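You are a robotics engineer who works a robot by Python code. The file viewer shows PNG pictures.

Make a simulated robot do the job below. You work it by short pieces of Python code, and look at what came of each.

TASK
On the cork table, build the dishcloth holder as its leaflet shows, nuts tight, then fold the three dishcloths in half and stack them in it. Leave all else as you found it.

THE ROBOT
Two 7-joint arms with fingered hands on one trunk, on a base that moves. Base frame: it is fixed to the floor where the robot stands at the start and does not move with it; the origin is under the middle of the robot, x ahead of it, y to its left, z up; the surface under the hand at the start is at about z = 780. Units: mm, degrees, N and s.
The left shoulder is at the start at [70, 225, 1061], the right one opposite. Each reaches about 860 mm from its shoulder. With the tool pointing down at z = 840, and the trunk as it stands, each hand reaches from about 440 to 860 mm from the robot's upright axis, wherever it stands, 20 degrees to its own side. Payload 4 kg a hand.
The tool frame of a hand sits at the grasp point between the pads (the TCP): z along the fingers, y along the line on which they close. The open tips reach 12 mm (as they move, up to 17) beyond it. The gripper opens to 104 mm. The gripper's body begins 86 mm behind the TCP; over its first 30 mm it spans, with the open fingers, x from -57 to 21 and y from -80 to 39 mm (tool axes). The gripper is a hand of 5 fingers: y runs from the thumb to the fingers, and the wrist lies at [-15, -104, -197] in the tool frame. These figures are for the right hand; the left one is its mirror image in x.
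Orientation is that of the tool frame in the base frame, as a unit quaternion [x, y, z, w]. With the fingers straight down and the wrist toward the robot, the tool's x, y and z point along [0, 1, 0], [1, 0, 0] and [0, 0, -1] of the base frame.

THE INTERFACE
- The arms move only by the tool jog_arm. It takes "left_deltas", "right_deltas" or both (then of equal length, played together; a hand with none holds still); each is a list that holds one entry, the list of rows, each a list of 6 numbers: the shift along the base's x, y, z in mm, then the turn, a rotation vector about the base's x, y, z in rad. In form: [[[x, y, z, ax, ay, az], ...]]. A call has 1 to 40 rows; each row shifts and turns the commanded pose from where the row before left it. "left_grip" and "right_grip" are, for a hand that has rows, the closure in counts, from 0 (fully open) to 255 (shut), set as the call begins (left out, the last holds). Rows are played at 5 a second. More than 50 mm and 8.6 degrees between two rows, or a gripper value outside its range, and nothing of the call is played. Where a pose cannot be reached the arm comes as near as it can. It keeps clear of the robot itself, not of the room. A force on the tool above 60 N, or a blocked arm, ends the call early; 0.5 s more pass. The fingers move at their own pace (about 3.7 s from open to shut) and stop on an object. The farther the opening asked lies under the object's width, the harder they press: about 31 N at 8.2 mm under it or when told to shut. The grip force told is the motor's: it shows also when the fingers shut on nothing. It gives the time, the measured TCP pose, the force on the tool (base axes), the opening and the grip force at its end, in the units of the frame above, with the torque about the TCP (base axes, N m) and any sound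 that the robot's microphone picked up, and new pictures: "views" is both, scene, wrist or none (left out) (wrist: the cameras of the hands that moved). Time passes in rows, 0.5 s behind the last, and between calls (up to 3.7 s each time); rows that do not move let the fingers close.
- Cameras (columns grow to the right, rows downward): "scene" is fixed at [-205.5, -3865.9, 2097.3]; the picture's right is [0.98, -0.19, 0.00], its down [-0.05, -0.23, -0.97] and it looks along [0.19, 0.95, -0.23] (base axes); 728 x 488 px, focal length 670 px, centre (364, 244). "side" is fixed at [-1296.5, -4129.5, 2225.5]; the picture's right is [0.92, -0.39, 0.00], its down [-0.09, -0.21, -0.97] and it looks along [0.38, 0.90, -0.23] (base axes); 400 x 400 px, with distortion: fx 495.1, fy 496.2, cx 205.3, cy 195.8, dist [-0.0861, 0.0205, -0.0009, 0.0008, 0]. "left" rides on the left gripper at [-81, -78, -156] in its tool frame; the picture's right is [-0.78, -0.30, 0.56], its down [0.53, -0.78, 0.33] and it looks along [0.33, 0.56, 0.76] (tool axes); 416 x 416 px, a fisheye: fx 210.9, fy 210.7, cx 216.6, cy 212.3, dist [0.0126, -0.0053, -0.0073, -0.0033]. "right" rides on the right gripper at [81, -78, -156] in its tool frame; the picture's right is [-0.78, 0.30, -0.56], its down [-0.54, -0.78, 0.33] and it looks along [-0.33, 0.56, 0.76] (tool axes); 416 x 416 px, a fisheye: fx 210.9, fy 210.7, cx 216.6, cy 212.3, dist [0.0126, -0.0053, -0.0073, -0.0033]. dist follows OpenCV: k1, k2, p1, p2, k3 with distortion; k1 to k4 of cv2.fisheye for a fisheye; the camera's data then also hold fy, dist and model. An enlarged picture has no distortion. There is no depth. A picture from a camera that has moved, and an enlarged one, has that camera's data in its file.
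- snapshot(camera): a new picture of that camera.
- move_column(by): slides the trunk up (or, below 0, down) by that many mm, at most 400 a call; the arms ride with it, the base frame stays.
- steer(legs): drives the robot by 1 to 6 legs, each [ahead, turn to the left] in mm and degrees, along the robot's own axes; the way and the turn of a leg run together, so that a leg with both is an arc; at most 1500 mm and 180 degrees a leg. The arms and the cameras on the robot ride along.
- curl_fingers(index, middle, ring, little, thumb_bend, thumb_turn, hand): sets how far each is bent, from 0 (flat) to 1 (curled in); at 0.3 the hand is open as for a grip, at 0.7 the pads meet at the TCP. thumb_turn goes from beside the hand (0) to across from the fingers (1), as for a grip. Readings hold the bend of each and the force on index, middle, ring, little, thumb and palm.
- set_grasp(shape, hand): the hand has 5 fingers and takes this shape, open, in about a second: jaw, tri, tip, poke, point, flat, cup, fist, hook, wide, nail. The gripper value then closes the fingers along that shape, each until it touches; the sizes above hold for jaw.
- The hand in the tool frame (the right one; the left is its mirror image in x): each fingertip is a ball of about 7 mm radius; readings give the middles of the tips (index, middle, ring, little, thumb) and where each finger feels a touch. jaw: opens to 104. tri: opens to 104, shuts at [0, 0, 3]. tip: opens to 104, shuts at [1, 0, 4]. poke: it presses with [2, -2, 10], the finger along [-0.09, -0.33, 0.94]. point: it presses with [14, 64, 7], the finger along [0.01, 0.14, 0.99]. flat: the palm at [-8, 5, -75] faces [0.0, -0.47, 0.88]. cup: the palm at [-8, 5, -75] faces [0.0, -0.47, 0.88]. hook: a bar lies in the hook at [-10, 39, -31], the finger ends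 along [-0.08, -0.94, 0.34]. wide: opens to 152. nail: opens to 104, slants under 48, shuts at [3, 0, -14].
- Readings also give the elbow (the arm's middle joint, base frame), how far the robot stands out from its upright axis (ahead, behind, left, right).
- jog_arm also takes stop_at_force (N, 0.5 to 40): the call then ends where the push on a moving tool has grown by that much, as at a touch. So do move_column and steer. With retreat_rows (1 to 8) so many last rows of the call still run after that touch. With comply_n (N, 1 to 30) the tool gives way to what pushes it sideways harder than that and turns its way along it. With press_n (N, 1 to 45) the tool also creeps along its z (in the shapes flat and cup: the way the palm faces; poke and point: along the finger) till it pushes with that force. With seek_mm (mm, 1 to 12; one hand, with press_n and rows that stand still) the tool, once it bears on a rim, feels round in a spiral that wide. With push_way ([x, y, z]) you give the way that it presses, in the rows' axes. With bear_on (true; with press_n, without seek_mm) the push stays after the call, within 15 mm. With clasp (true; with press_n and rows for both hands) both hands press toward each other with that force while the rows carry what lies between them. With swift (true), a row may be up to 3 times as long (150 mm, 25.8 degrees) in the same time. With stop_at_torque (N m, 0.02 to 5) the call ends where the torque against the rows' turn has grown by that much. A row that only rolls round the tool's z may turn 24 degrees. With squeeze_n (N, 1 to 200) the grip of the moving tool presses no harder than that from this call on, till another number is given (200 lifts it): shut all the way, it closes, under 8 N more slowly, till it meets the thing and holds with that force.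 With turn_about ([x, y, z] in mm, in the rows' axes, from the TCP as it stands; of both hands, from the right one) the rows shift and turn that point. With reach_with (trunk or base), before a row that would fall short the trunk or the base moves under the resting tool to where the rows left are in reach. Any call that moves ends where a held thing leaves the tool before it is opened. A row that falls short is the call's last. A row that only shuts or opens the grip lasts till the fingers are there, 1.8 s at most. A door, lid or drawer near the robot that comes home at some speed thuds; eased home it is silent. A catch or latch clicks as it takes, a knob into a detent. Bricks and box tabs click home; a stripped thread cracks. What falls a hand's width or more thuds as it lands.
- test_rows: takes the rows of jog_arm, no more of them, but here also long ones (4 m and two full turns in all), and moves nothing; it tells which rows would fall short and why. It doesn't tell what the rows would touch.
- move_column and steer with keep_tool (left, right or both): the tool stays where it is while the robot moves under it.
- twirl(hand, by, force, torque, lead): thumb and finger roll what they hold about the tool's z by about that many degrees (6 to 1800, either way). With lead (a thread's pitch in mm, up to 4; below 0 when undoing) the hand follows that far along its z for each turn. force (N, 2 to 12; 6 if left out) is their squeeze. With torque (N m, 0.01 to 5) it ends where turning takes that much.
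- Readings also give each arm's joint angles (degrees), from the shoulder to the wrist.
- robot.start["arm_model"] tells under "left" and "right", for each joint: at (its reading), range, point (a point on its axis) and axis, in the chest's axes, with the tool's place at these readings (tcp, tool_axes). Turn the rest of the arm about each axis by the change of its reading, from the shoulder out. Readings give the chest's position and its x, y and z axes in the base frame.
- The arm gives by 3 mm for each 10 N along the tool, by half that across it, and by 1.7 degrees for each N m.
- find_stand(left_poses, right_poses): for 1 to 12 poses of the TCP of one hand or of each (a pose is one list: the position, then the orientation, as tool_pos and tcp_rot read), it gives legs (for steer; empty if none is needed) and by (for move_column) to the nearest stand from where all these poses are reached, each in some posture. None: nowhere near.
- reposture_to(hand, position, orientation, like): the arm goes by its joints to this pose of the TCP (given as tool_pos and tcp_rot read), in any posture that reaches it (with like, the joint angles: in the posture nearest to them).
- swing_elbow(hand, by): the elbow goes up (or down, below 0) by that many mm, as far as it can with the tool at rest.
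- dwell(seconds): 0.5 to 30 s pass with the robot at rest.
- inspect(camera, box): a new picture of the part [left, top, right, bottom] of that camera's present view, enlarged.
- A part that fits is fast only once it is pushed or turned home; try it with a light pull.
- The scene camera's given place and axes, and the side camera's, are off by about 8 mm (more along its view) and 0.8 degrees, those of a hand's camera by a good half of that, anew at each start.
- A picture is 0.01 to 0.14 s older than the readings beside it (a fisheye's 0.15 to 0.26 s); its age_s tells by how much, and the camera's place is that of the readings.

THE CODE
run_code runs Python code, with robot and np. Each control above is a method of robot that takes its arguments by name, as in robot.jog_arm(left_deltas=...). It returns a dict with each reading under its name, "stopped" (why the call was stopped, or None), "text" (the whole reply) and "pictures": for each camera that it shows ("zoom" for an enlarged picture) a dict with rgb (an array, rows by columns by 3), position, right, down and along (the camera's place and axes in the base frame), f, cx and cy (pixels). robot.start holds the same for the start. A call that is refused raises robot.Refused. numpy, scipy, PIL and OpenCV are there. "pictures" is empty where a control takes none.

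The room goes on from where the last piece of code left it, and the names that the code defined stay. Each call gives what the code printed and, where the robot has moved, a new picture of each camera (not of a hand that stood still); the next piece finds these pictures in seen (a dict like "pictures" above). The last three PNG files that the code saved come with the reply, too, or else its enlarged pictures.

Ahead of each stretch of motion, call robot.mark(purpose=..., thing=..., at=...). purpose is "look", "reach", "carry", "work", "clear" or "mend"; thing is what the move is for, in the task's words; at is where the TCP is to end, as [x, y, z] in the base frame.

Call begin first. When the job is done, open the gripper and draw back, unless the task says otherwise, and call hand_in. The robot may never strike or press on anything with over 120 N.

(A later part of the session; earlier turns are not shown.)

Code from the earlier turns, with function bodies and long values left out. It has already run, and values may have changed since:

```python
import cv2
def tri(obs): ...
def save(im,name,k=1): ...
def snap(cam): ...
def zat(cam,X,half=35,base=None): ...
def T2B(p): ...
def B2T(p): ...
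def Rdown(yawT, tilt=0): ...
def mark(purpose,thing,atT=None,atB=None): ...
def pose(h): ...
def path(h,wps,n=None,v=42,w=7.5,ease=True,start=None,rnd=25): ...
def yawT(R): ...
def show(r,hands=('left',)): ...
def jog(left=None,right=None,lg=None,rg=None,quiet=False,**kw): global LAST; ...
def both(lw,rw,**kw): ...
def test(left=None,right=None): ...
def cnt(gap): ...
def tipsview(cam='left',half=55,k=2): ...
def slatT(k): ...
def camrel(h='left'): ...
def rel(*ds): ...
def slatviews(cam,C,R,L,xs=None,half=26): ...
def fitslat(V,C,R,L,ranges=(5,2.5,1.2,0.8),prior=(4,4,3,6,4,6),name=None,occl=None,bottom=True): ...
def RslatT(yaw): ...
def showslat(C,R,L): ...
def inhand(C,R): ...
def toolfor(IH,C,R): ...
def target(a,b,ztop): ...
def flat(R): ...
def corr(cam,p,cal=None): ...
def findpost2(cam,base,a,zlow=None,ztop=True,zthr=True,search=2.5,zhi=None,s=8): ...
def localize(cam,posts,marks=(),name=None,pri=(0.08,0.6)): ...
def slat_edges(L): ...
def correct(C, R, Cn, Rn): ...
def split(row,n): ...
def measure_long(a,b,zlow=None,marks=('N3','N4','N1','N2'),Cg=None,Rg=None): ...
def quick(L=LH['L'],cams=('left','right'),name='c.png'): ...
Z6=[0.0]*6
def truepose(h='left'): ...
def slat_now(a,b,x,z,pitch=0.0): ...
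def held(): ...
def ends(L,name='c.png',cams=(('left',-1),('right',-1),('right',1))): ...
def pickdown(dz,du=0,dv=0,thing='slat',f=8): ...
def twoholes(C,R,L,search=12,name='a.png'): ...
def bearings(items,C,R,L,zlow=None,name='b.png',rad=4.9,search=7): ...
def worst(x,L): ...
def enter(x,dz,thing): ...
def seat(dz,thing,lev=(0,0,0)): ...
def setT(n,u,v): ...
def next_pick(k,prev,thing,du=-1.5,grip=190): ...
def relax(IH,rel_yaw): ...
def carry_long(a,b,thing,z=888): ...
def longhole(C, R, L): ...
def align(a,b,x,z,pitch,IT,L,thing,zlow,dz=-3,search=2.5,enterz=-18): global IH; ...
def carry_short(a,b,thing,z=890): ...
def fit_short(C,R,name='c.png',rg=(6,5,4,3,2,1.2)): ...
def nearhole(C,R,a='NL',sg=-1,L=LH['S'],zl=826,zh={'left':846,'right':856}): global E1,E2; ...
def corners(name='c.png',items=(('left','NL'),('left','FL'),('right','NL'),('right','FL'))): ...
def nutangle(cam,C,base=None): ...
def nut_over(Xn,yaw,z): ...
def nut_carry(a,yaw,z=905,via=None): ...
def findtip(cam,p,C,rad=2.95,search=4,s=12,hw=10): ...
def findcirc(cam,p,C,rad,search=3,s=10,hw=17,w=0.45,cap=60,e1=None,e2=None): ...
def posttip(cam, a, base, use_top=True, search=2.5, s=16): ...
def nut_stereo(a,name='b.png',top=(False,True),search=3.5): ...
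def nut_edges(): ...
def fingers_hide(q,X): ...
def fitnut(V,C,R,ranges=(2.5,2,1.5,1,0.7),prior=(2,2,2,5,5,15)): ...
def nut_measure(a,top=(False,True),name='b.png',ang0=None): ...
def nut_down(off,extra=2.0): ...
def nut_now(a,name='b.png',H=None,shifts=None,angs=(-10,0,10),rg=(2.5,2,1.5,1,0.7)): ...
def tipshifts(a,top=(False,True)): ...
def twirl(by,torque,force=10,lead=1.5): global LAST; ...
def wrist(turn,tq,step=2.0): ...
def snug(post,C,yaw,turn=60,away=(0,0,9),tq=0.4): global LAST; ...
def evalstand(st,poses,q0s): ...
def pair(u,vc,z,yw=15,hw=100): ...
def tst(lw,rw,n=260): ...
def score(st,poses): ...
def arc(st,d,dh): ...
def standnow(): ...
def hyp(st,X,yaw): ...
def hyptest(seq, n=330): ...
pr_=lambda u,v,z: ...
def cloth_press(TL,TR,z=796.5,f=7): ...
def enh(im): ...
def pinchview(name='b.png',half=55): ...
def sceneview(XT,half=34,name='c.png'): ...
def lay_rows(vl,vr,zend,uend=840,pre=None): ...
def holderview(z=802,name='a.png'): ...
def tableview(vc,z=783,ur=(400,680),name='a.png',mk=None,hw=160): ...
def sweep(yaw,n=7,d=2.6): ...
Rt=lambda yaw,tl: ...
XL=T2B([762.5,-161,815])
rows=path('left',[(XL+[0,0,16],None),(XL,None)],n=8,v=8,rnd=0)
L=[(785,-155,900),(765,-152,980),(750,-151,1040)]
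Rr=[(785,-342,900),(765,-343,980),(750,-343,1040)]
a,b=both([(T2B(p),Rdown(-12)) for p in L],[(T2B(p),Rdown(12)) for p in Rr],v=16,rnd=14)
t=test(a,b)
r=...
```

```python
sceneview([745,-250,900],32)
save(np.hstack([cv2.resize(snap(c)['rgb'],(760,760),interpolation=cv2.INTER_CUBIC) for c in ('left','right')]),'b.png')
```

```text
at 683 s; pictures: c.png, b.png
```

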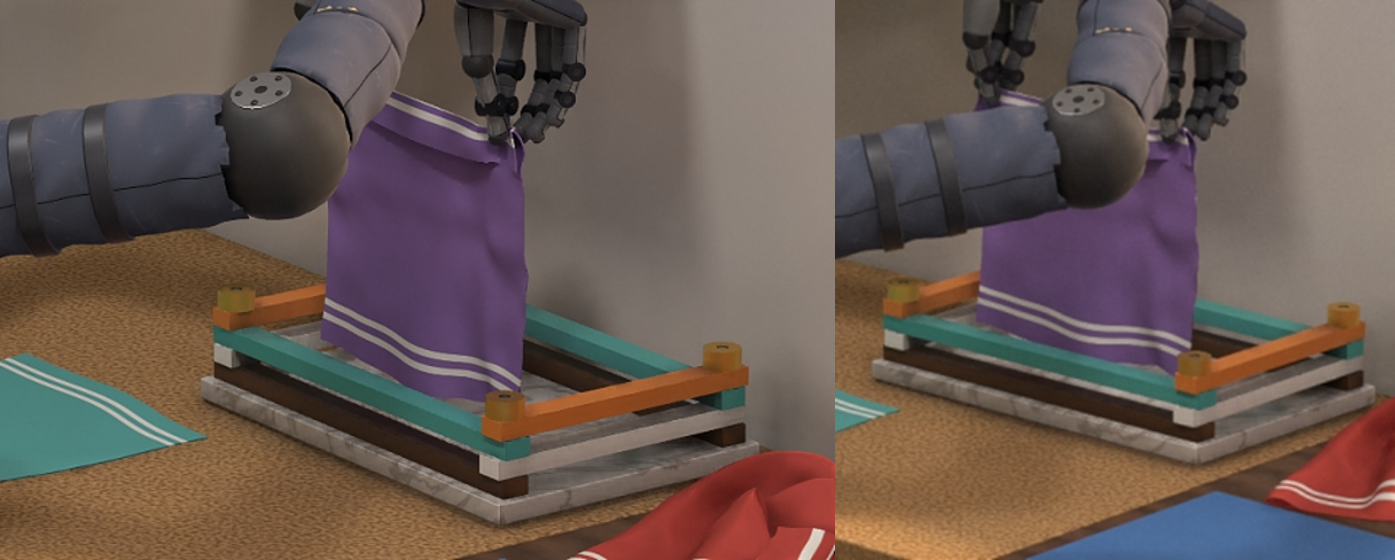

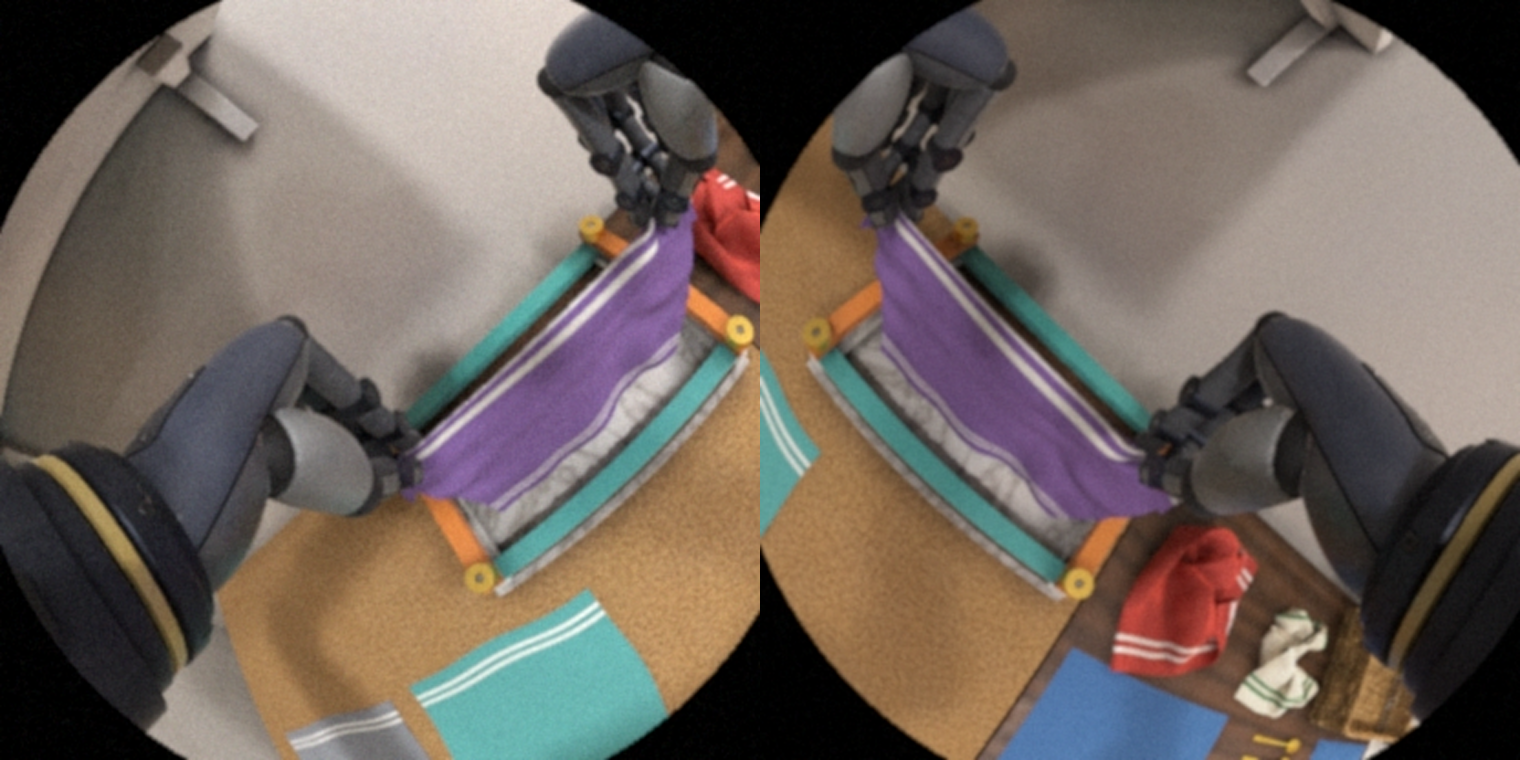

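```python
ps=snap('scene'); zs=zat('scene',T2B([745,-250,900]),32,corr('scene',ps)); qs=corr('scene',zs); k=488/560
pl=snap('left'); pr=snap('right'); ql,qr=corr('left',pl),corr('right',pr); m=416/760
X,e=tri([(qs,np.array((321,339))*k),(ql,np.array((498,514))*m),(qr,np.array((122,343))*m)]); print(B2T(X).round(),e)
X,e=tri([(ql,np.array((684,346))*m),(qr,np.array((291,520))*m)]); print(B2T(X).round(),e)
X,e=tri([(qs,np.array((521,385))*k),(ql,np.array((682,337))*m),(qr,np.array((300,517))*m)]); print('stripe R',B2T(X).round(),e)
```

```text
[ 747. -125.  828.] [array([ 0.6, -0.1]), array([-0.9, -0.9]), array([-1.1,  1.1])]
[ 724. -350.  887.] [array([-0.2, -0.2]), array([-0.2,  0.3])]
stripe R [ 740. -367.  854.] [array([-3.7,  0.7]), array([-1.7,  0.3]), array([2.2, 1.3])]
at 683 s; pictures: 1593_zoom.png
```

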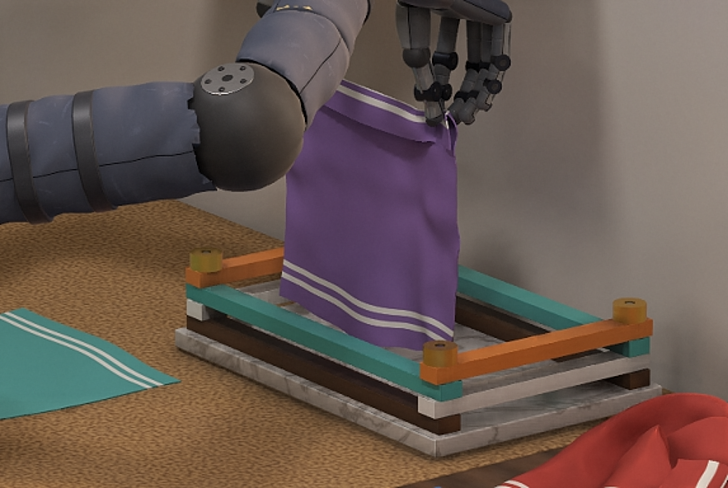

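```python
pts=[(730,1026),(736,1010),(770,978),(815,933),(852,890),(826,880),(798,864),(778,850)]
a,b=both([(T2B([u,-154,z]),None) for u,z in pts],[(T2B([u,-339,z+(4 if i<5 else 0)]),None) for i,(u,z) in enumerate(pts)],v=14,rnd=10)
t=test(a,b); print(len(a))
if t['text'].startswith('every'):
    mark('work','dishcloth',atT=[778,-154,850]); r=jog(a,b)
```

```text
every row is in reach
left fingertips at the last pose, as now bent (base frame): [[781.0, 158.0, 845.0], [777.0, 175.0, 845.0], [771.0, 191.0, 849.0], [770.0, 206.0, 861.0], [767.0, 161.0, 845.0]]
right fingertips at the last pose, as now bent (base frame): [[848.0, -3.0, 846.0], [858.0, -18.0, 846.0], [865.0, -33.0, 850.0], [875.0, -43.0, 862.0], [842.0, -16.0, 846.0]]
23
t 688.2 stopped None []
left T [ 778.8 -153.   849.1] yaw -11.55 zax [ 0.002 -0.004 -1.   ] F [ 0.8 -1.5  0.9] gap 0.0 gf 20.3 ff [0.0, 0.0, 0.0, 0.0, 0.0, 0.0]
   tips [[-6.1, 3.6, 4.7], [11.4, 2.9, 4.6], [28.2, -0.6, 0.0], [42.8, 2.1, -11.8], [-0.5, -9.7, 3.5]] q [98.0, 29.0, -103.0, 97.0, 58.0, -70.0, 80.0] elb [ 613.  183. 1097.] chestz 1062.1
right T [ 777.7 -339.9  849.8] yaw 12.08 zax [ 0.002  0.004 -1.   ] F [-0.   1.2  1.1] gap 0.0 gf 19.7 ff [0.0, 0.0, 0.0, 0.0, 0.1, 0.0]
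   tips [[6.2, 2.7, 4.3], [-12.2, 2.7, 4.4], [-27.8, -0.2, -0.1], [-41.7, 1.5, -12.3], [-0.5, -8.8, 4.6]] q [84.0, 32.0, -83.0, 82.0, -112.0, 59.0, -153.0] elb [ 414. -540. 1032.] chestz 1062.1
at 688 s; pictures: scene, right, left, side
```

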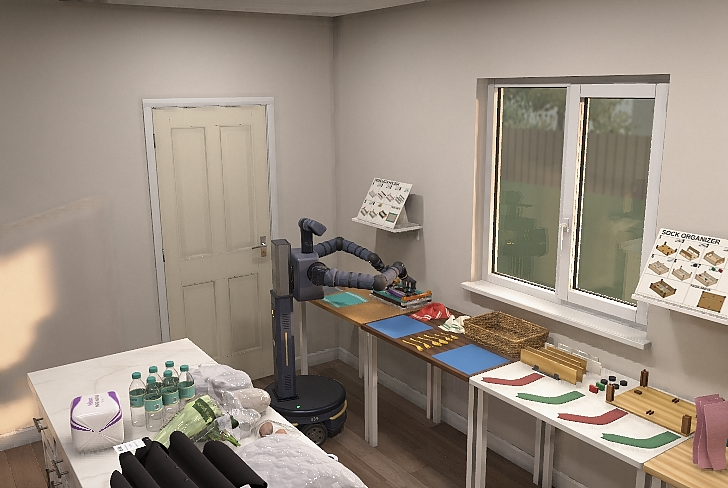

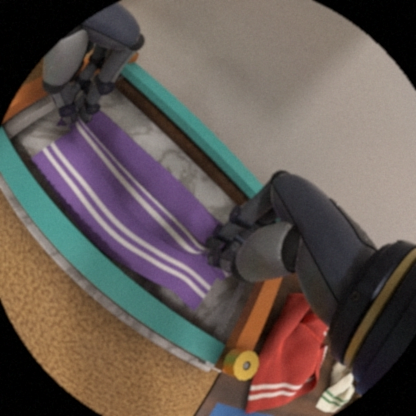

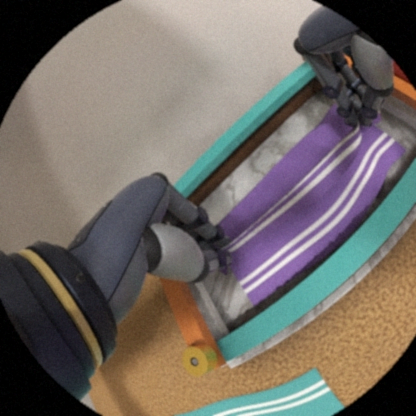

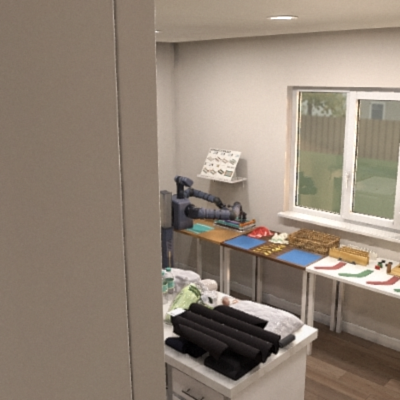

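```python
holderview(801); sceneview([790,-247,830],22)
```

```text
at 691 s; pictures: a.png, c.png
```

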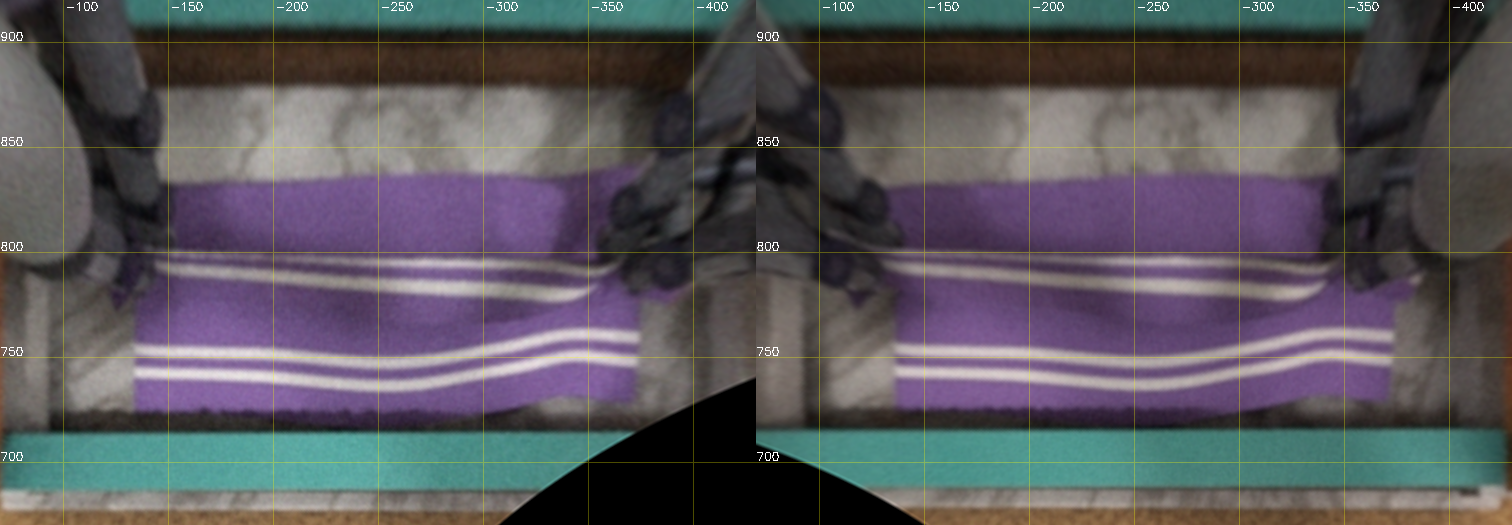

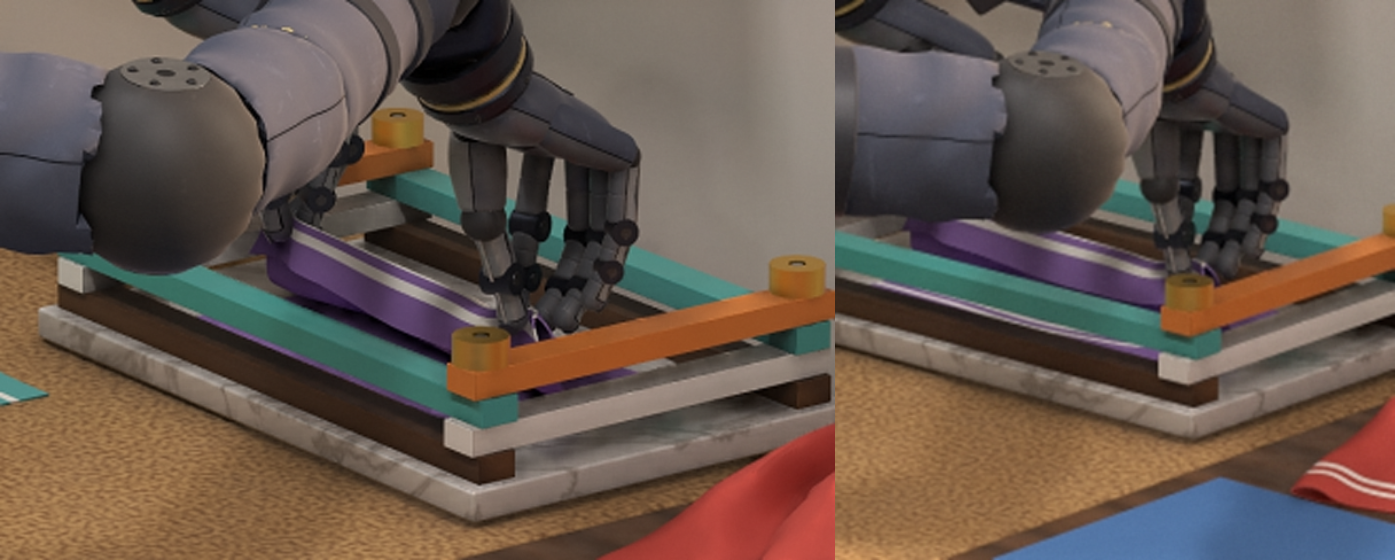

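```python
pts=[(758,846),(744,840),(745,833),(756,826),(767,821)]
a,b=both([(T2B([u,-155,z]),None) for u,z in pts],[(T2B([u+4,-339,z]),None) for u,z in pts],v=7,rnd=4)
t=test(a,b); print(len(a))
if t['text'].startswith('every'):
    mark('work','dishcloth',atT=[767,-155,821]); r=jog(a,b)
```

```text
every row is in reach
left fingertips at the last pose, as now bent (base frame): [[771.0, 151.0, 817.0], [767.0, 168.0, 817.0], [761.0, 184.0, 821.0], [760.0, 199.0, 833.0], [757.0, 155.0, 817.0]]
right fingertips at the last pose, as now bent (base frame): [[841.0, -4.0, 817.0], [852.0, -19.0, 817.0], [858.0, -34.0, 821.0], [868.0, -44.0, 833.0], [835.0, -17.0, 817.0]]
12
t 693.6 stopped None []
left T [ 766.9 -155.4  821.6] yaw -11.72 zax [ 0.002 -0.004 -1.   ] F [-0.3  1.3  0.2] gap 0.0 gf 20.2 ff [0.1, 0.0, 0.1, 0.0, 0.0, 0.1]
   tips [[-6.1, 3.6, 4.7], [11.4, 2.9, 4.6], [28.2, -0.6, 0.0], [42.8, 2.1, -11.8], [-0.5, -9.7, 3.5]] q [94.0, 29.0, -103.0, 99.0, 54.0, -70.0, 83.0] elb [ 616.  181. 1080.] chestz 1062.1
right T [ 770.8 -338.9  820.6] yaw 12.08 zax [ 0.002  0.004 -1.   ] F [-0.7 -0.1  0.5] gap 0.0 gf 20.2 ff [0.0, 0.0, 0.0, 0.1, 0.1, 0.0]
   tips [[6.2, 2.7, 4.3], [-12.2, 2.7, 4.4], [-27.8, -0.2, -0.1], [-41.7, 1.5, -12.3], [-1.7, -9.6, 3.4]] q [81.0, 32.0, -84.0, 84.0, -114.0, 57.0, -151.0] elb [ 409. -542. 1018.] chestz 1062.1
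at 694 s; pictures: scene, right, left, side
```

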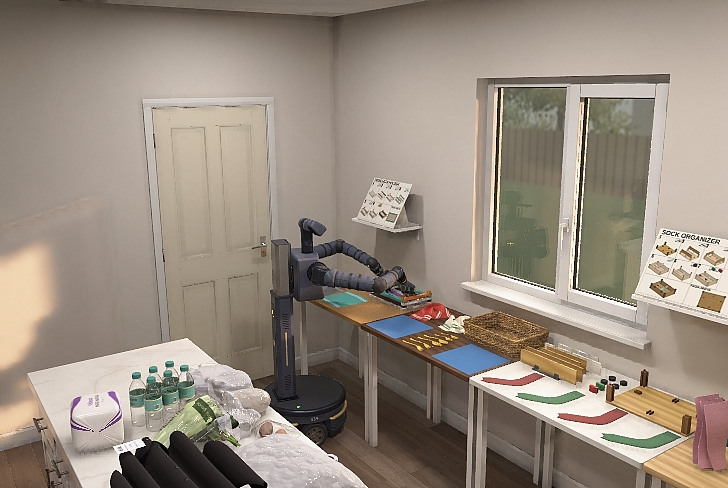

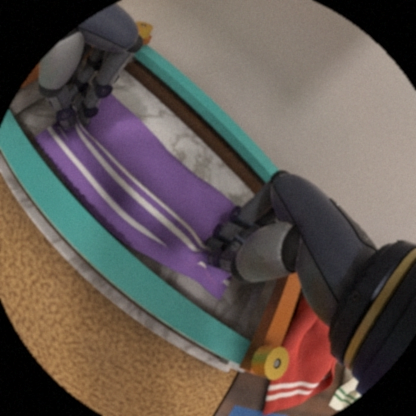

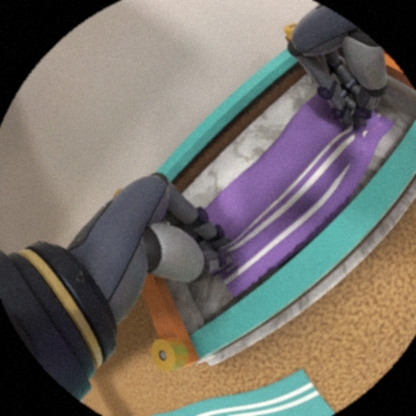

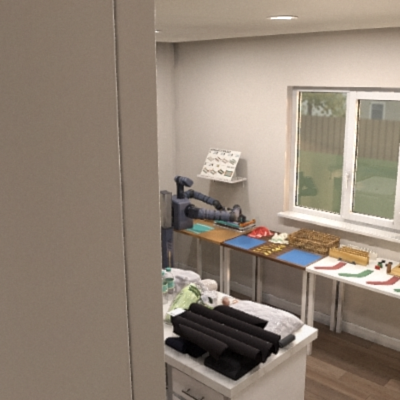

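```python
holderview(802); pinchview(half=45)
```

```text
at 694 s; pictures: a.png, b.png
```

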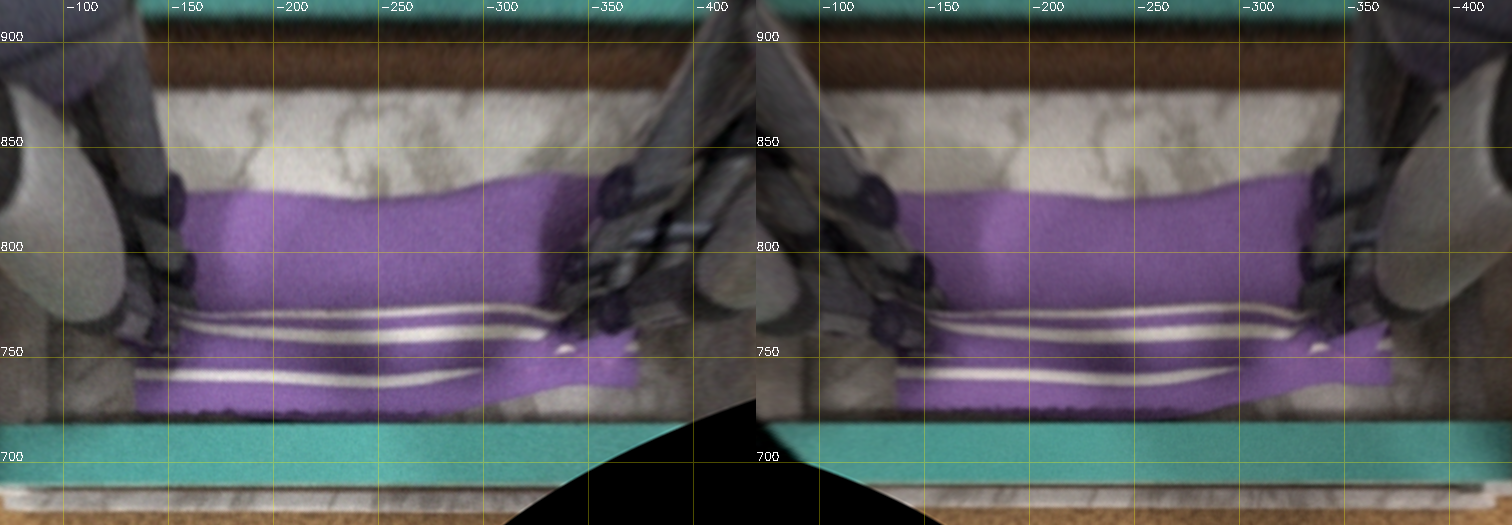

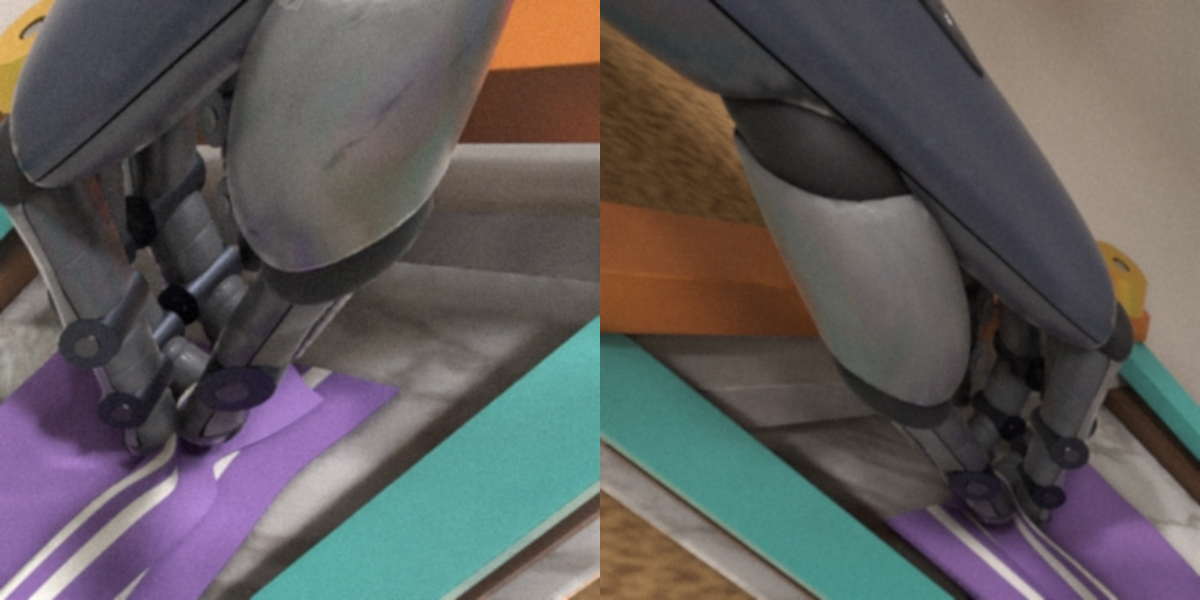

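```python
ps=snap('scene'); z=zat('scene',T2B([800,-290,812]),17,corr('scene',ps)); q=corr('scene',z); im=cv2.resize(z['rgb'],None,fx=2,fy=2,interpolation=cv2.INTER_CUBIC)
save(im,'b.png')
ims=[zat('left',T2B([810,-200,808]),40)['rgb'],zat('left',T2B([810,-350,808]),32)['rgb'],zat('right',T2B([810,-150,808]),32)['rgb'],zat('right',T2B([810,-300,808]),40)['rgb']]
ims=[cv2.resize(i,(560,560)) for i in ims]; save(np.vstack([np.hstack(ims[:2]),np.hstack(ims[2:])]),'a.png')
```

```text
at 694 s; pictures: b.png, a.png
```

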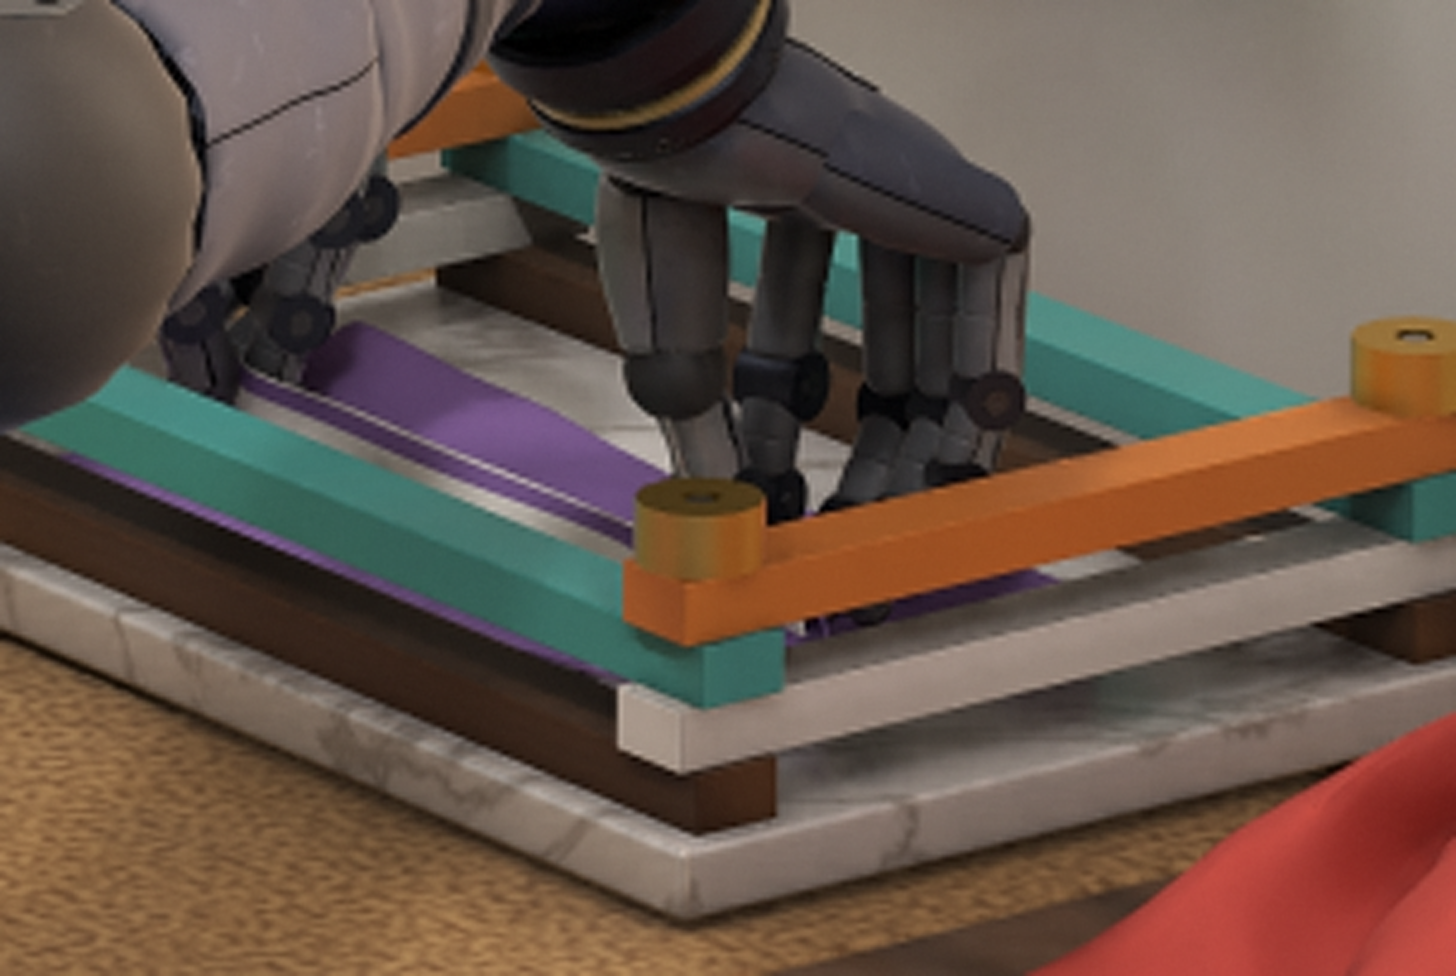

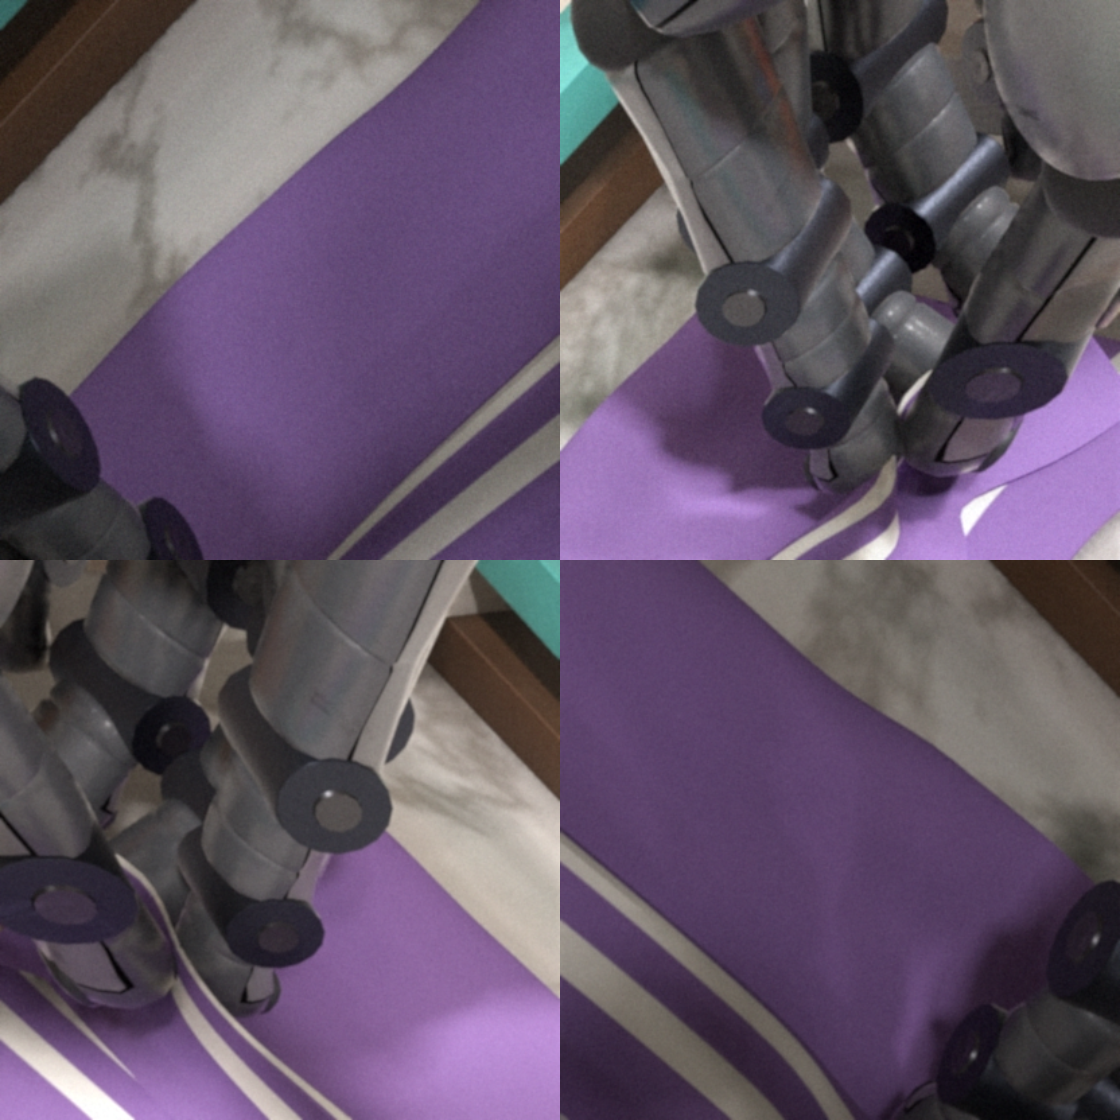

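```python
mark('clear','dishcloth',atT=[760,-155,885])
up=rel((-2,0,0),(-2,0,0),(-1,0,1),(-1,0,2),(0,0,4),(0,0,9),(0,0,14),(0,0,18),(0,0,14))
r=jog(up,up,lg=cnt(40),rg=cnt(40),squeeze_n=200)
```

```text
t 695.8 stopped None []
left T [ 761.  -154.9  884. ] yaw -11.72 zax [ 0.002 -0.004 -1.   ] F [-0.2  0.8 -0.6] gap 39.2 gf 0.0 ff [0.1, 0.0, 0.0, 0.0, 0.0, 0.0]
   tips [[-5.3, 26.4, 3.7], [11.2, 27.5, 3.6], [26.7, 27.0, 0.5], [42.7, 29.8, -11.7], [0.4, -28.2, 3.0]] q [101.0, 30.0, -101.0, 100.0, 62.0, -74.0, 80.0] elb [ 610.  186. 1116.] chestz 1061.2
right T [ 764.7 -339.4  883.3] yaw 12.23 zax [ 0.002  0.004 -1.   ] F [ 0.2 -0.5  0.6] gap 40.0 gf 0.0 ff [0.0, 0.1, 0.1, 0.0, 0.0, 0.0]
   tips [[6.0, 26.7, 3.4], [-11.2, 26.8, 3.9], [-27.4, 28.0, -0.1], [-42.1, 30.0, -11.8], [0.1, -28.1, 3.1]] q [86.0, 33.0, -81.0, 86.0, -110.0, 63.0, -152.0] elb [ 407. -548. 1047.] chestz 1061.2
at 696 s; pictures: scene, right, left, side
```

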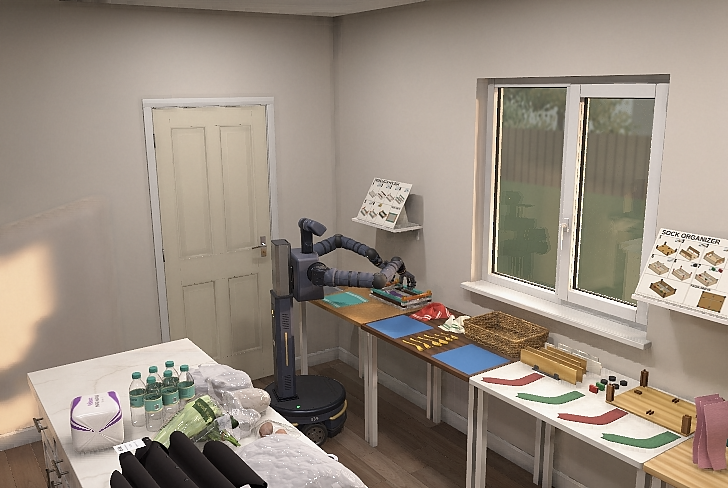

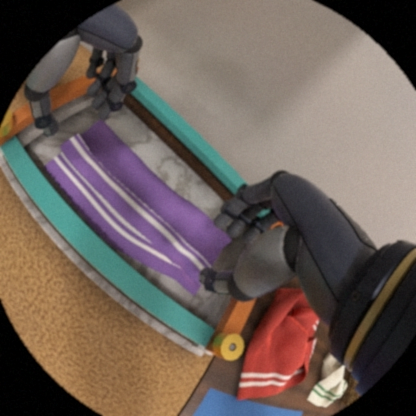

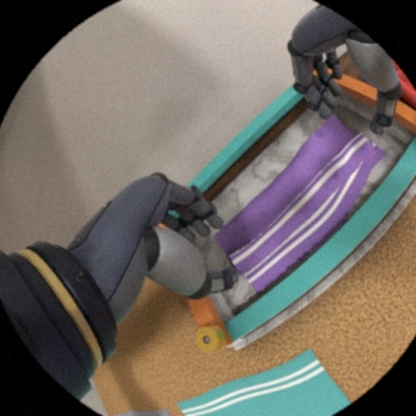

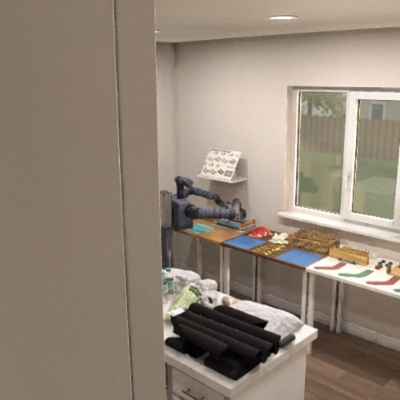

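```python
holderview(803); ps=snap('scene'); z=zat('scene',T2B([790,-270,810]),19,corr('scene',ps)); save(z['rgb'],'b.png',2)
ims=[zat('left',T2B([760,-160,808]),45)['rgb'],zat('left',T2B([760,-350,808]),32)['rgb'],zat('right',T2B([760,-160,808]),32)['rgb'],zat('right',T2B([760,-350,808]),45)['rgb']]
ims=[cv2.resize(i,(500,500)) for i in ims]; save(np.vstack([np.hstack(ims[:2]),np.hstack(ims[2:])]),'c.png')
```

```text
at 696 s; pictures: a.png, b.png, c.png
```

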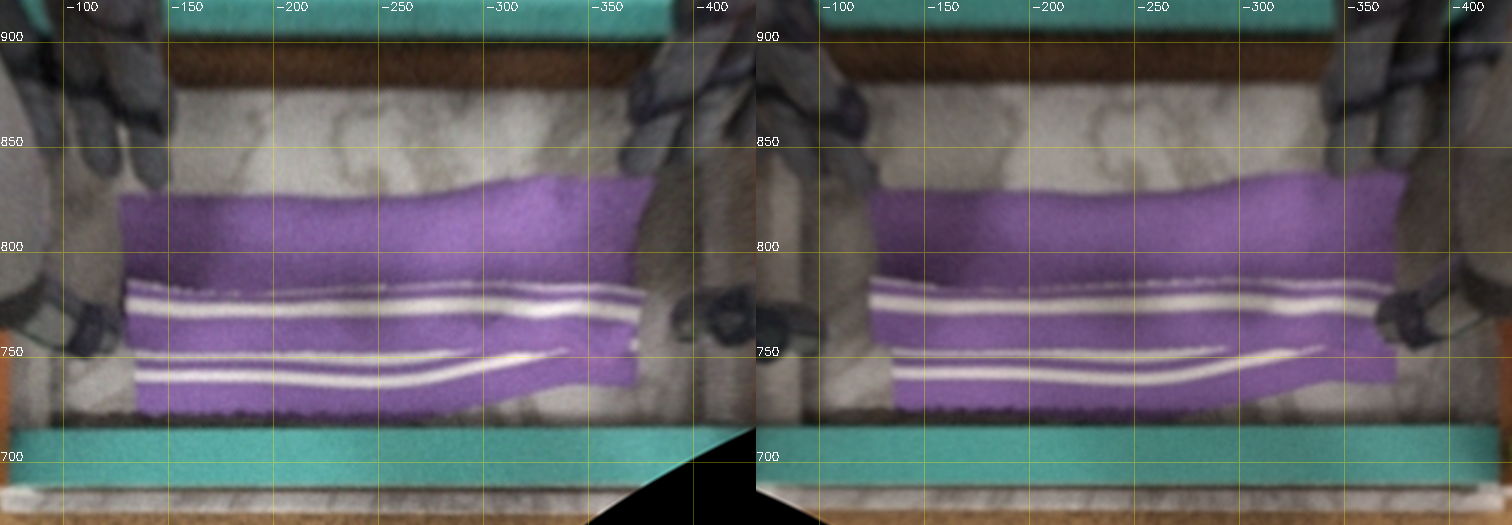

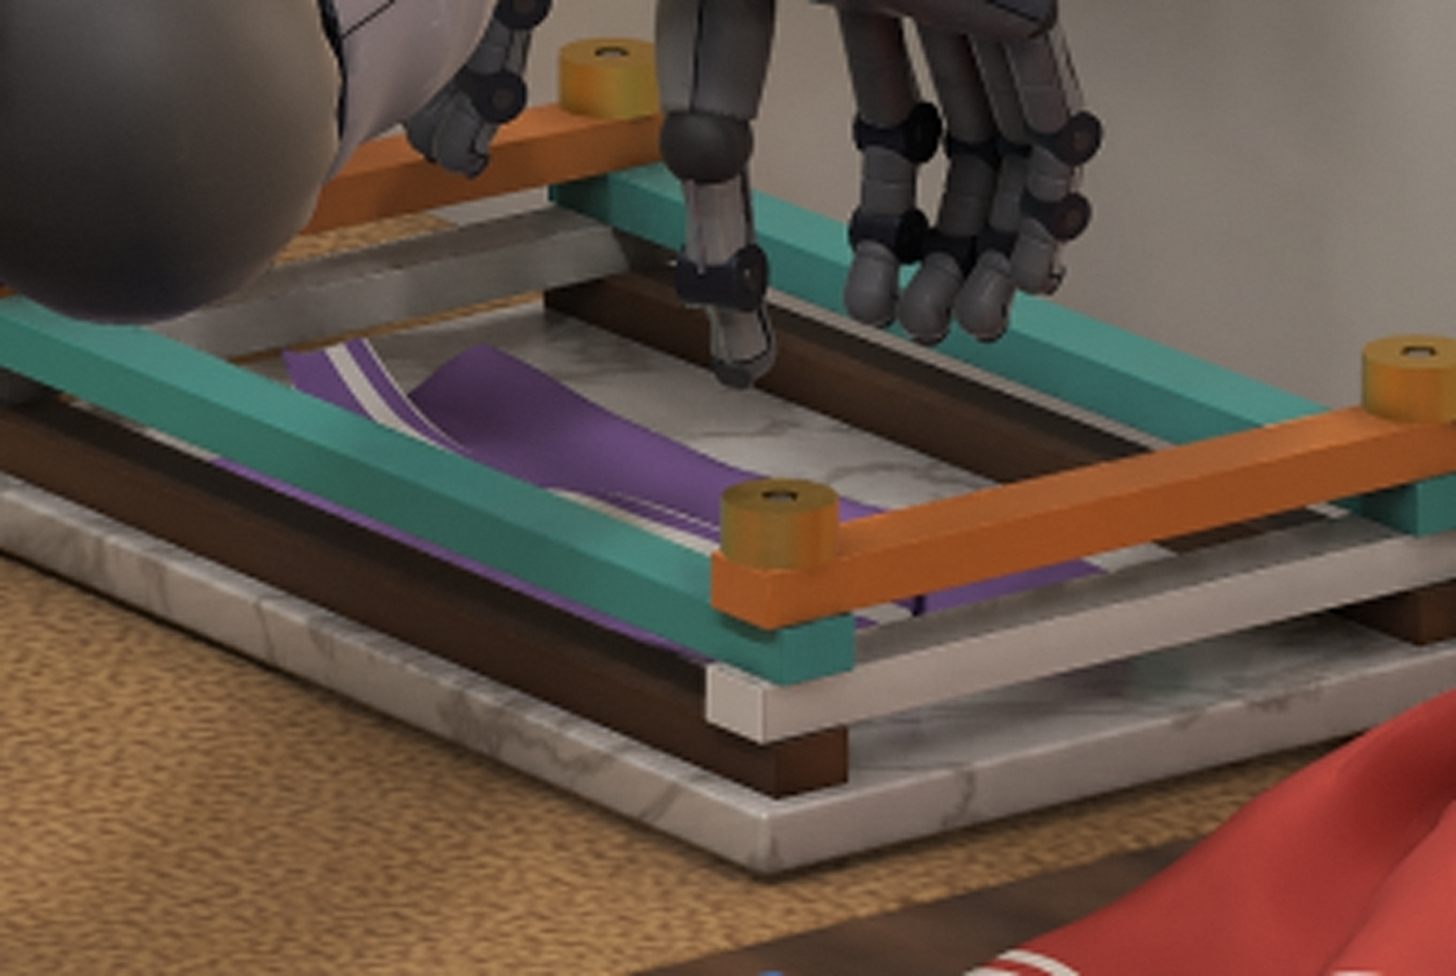

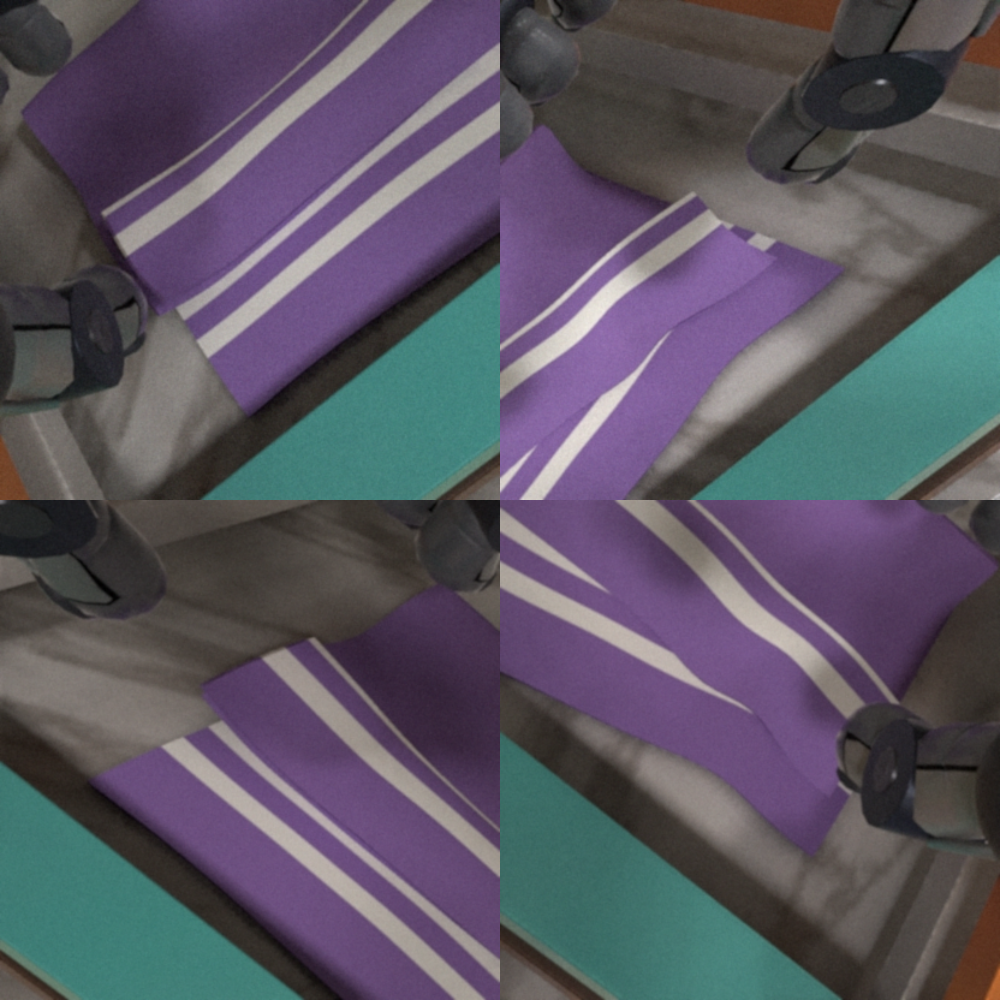

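```python
XL,XR=T2B([776,-153,815.5]),T2B([776,-343,815.5]); mark('mend','dishcloth',atB=XL)
a,b=both([(XL+[0,0,30],Rt(-12,-2)),(XL+[0,0,8],None),(XL,None)],[(XR+[0,0,30],Rt(12,-2)),(XR+[0,0,8],None),(XR,None)],v=11,rnd=5)
r=jog(a,b,lg=cnt(27),rg=cnt(27))
if r['stopped'] is None:
    r=jog(sweep(-12,4,2.2)+[Z6]*2,sweep(12,4,2.2)+[Z6]*2,lg=255,rg=255,squeeze_n=20)
if r['stopped'] is None:
    up=rel((0,0,3),(0,0,6),(0,0,9),(0,0,12),(0,0,12),(0,0,10),(0,0,6)); r=jog(up,up)
```

```text
t 698.1 stopped None []
left T [ 776.6 -153.   814.7] yaw -12.14 zax [ 0.036  0.001 -0.999] F [0.6 0.9 1. ] gap 24.4 gf 0.1 ff [0.1, 0.0, 0.0, 0.0, 0.0, 0.0]
   tips [[-6.0, 19.4, 4.1], [11.1, 19.9, 4.3], [27.2, 21.2, 0.1], [42.4, 22.9, -11.9], [0.6, -21.4, 2.8]] q [95.0, 29.0, -105.0, 98.0, 52.0, -68.0, 84.0] elb [ 616.  181. 1081.] chestz 1061.2
right T [ 776.6 -343.   815.2] yaw 11.83 zax [ 0.031 -0.    -1.   ] F [0.3 0.1 0.8] gap 25.2 gf 0.0 ff [0.1, 0.0, 0.1, 0.0, 0.0, 0.1]
   tips [[5.9, 21.0, 4.3], [-10.8, 20.3, 4.1], [-28.0, 21.0, 0.0], [-42.3, 23.3, -11.9], [0.0, -21.4, 2.6]] q [80.0, 32.0, -84.0, 84.0, -117.0, 55.0, -150.0] elb [ 407. -543. 1014.] chestz 1061.2
t 700.2 stopped None []
left T [ 784.5 -155.7  815.3] yaw -12.14 zax [ 0.036  0.001 -0.999] F [0.1 1.3 1.2] gap 0.0 gf 19.7 ff [0.0, 0.0, 0.0, 0.0, 0.0, 0.1]
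   tips [[-5.7, 4.5, 4.8], [9.9, 2.7, 4.4], [26.8, 0.2, -0.4], [43.0, 1.8, -11.9], [-0.6, -6.5, 3.8]] q [94.0, 28.0, -105.0, 96.0, 53.0, -67.0, 82.0] elb [ 616.  177. 1079.] chestz 1061.2
right T [ 785.1 -340.7  815.2] yaw 11.83 zax [ 0.031 -0.    -1.   ] F [ 0.1 -0.2  2.1] gap 0.0 gf 19.9 ff [0.0, 0.1, 0.0, 0.0, 0.0, 0.0]
   tips [[6.0, 2.9, 4.1], [-11.0, 2.7, 3.7], [-28.0, -1.0, 1.2], [-41.9, 2.4, -11.3], [-0.6, -7.5, 3.8]] q [80.0, 31.0, -84.0, 81.0, -116.0, 55.0, -152.0] elb [ 413. -537. 1014.] chestz 1061.2
t 702.1 stopped None []
left T [ 784.5 -155.2  872.7] yaw -12.14 zax [ 0.036  0.001 -0.999] F [-0.   0.8  0.3] gap 0.0 gf 20.3 ff [0.1, 0.0, 0.1, 0.1, 0.0, 0.0]
   tips [[-6.1, 4.7, 4.8], [9.9, 2.7, 4.4], [26.8, 0.2, -0.4], [43.0, 1.8, -11.9], [-0.6, -6.5, 3.8]] q [100.0, 29.0, -102.0, 97.0, 59.0, -71.0, 79.0] elb [ 613.  182. 1109.] chestz 1062.7
right T [ 784.6 -341.2  873. ] yaw 11.83 zax [ 0.031 -0.    -1.   ] F [ 0.4  0.1 -0.3] gap 0.0 gf 20.0 ff [0.0, 0.0, 0.0, 0.0, 0.0, 0.1]
   tips [[6.0, 2.9, 4.1], [-11.0, 2.7, 3.7], [-28.0, -1.0, 1.2], [-41.9, 2.4, -11.3], [-0.6, -7.5, 3.8]] q [85.0, 31.0, -82.0, 82.0, -112.0, 60.0, -153.0] elb [ 415. -539. 1041.] chestz 1062.7
at 702 s; pictures: scene, right, left, side
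```

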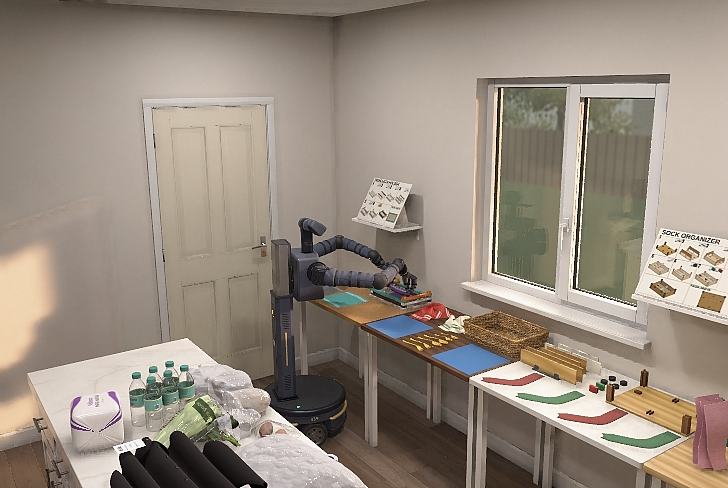

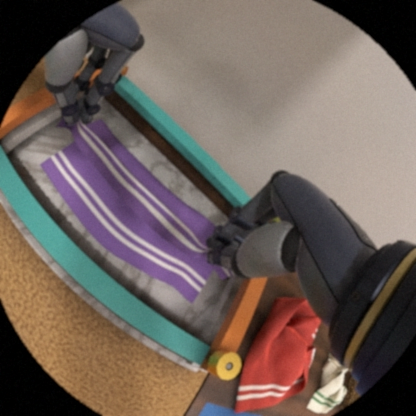

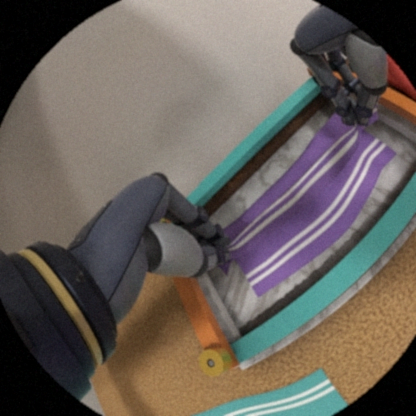

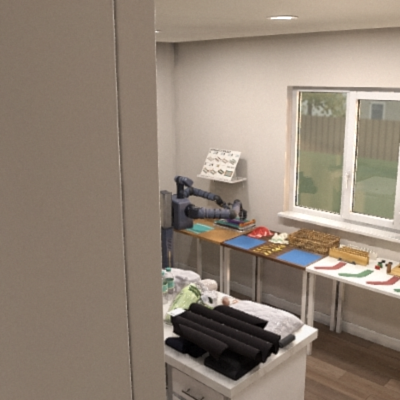

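```python
holderview(801); sceneview([790,-247,840],22)
```

```text
at 702 s; pictures: a.png, c.png
```

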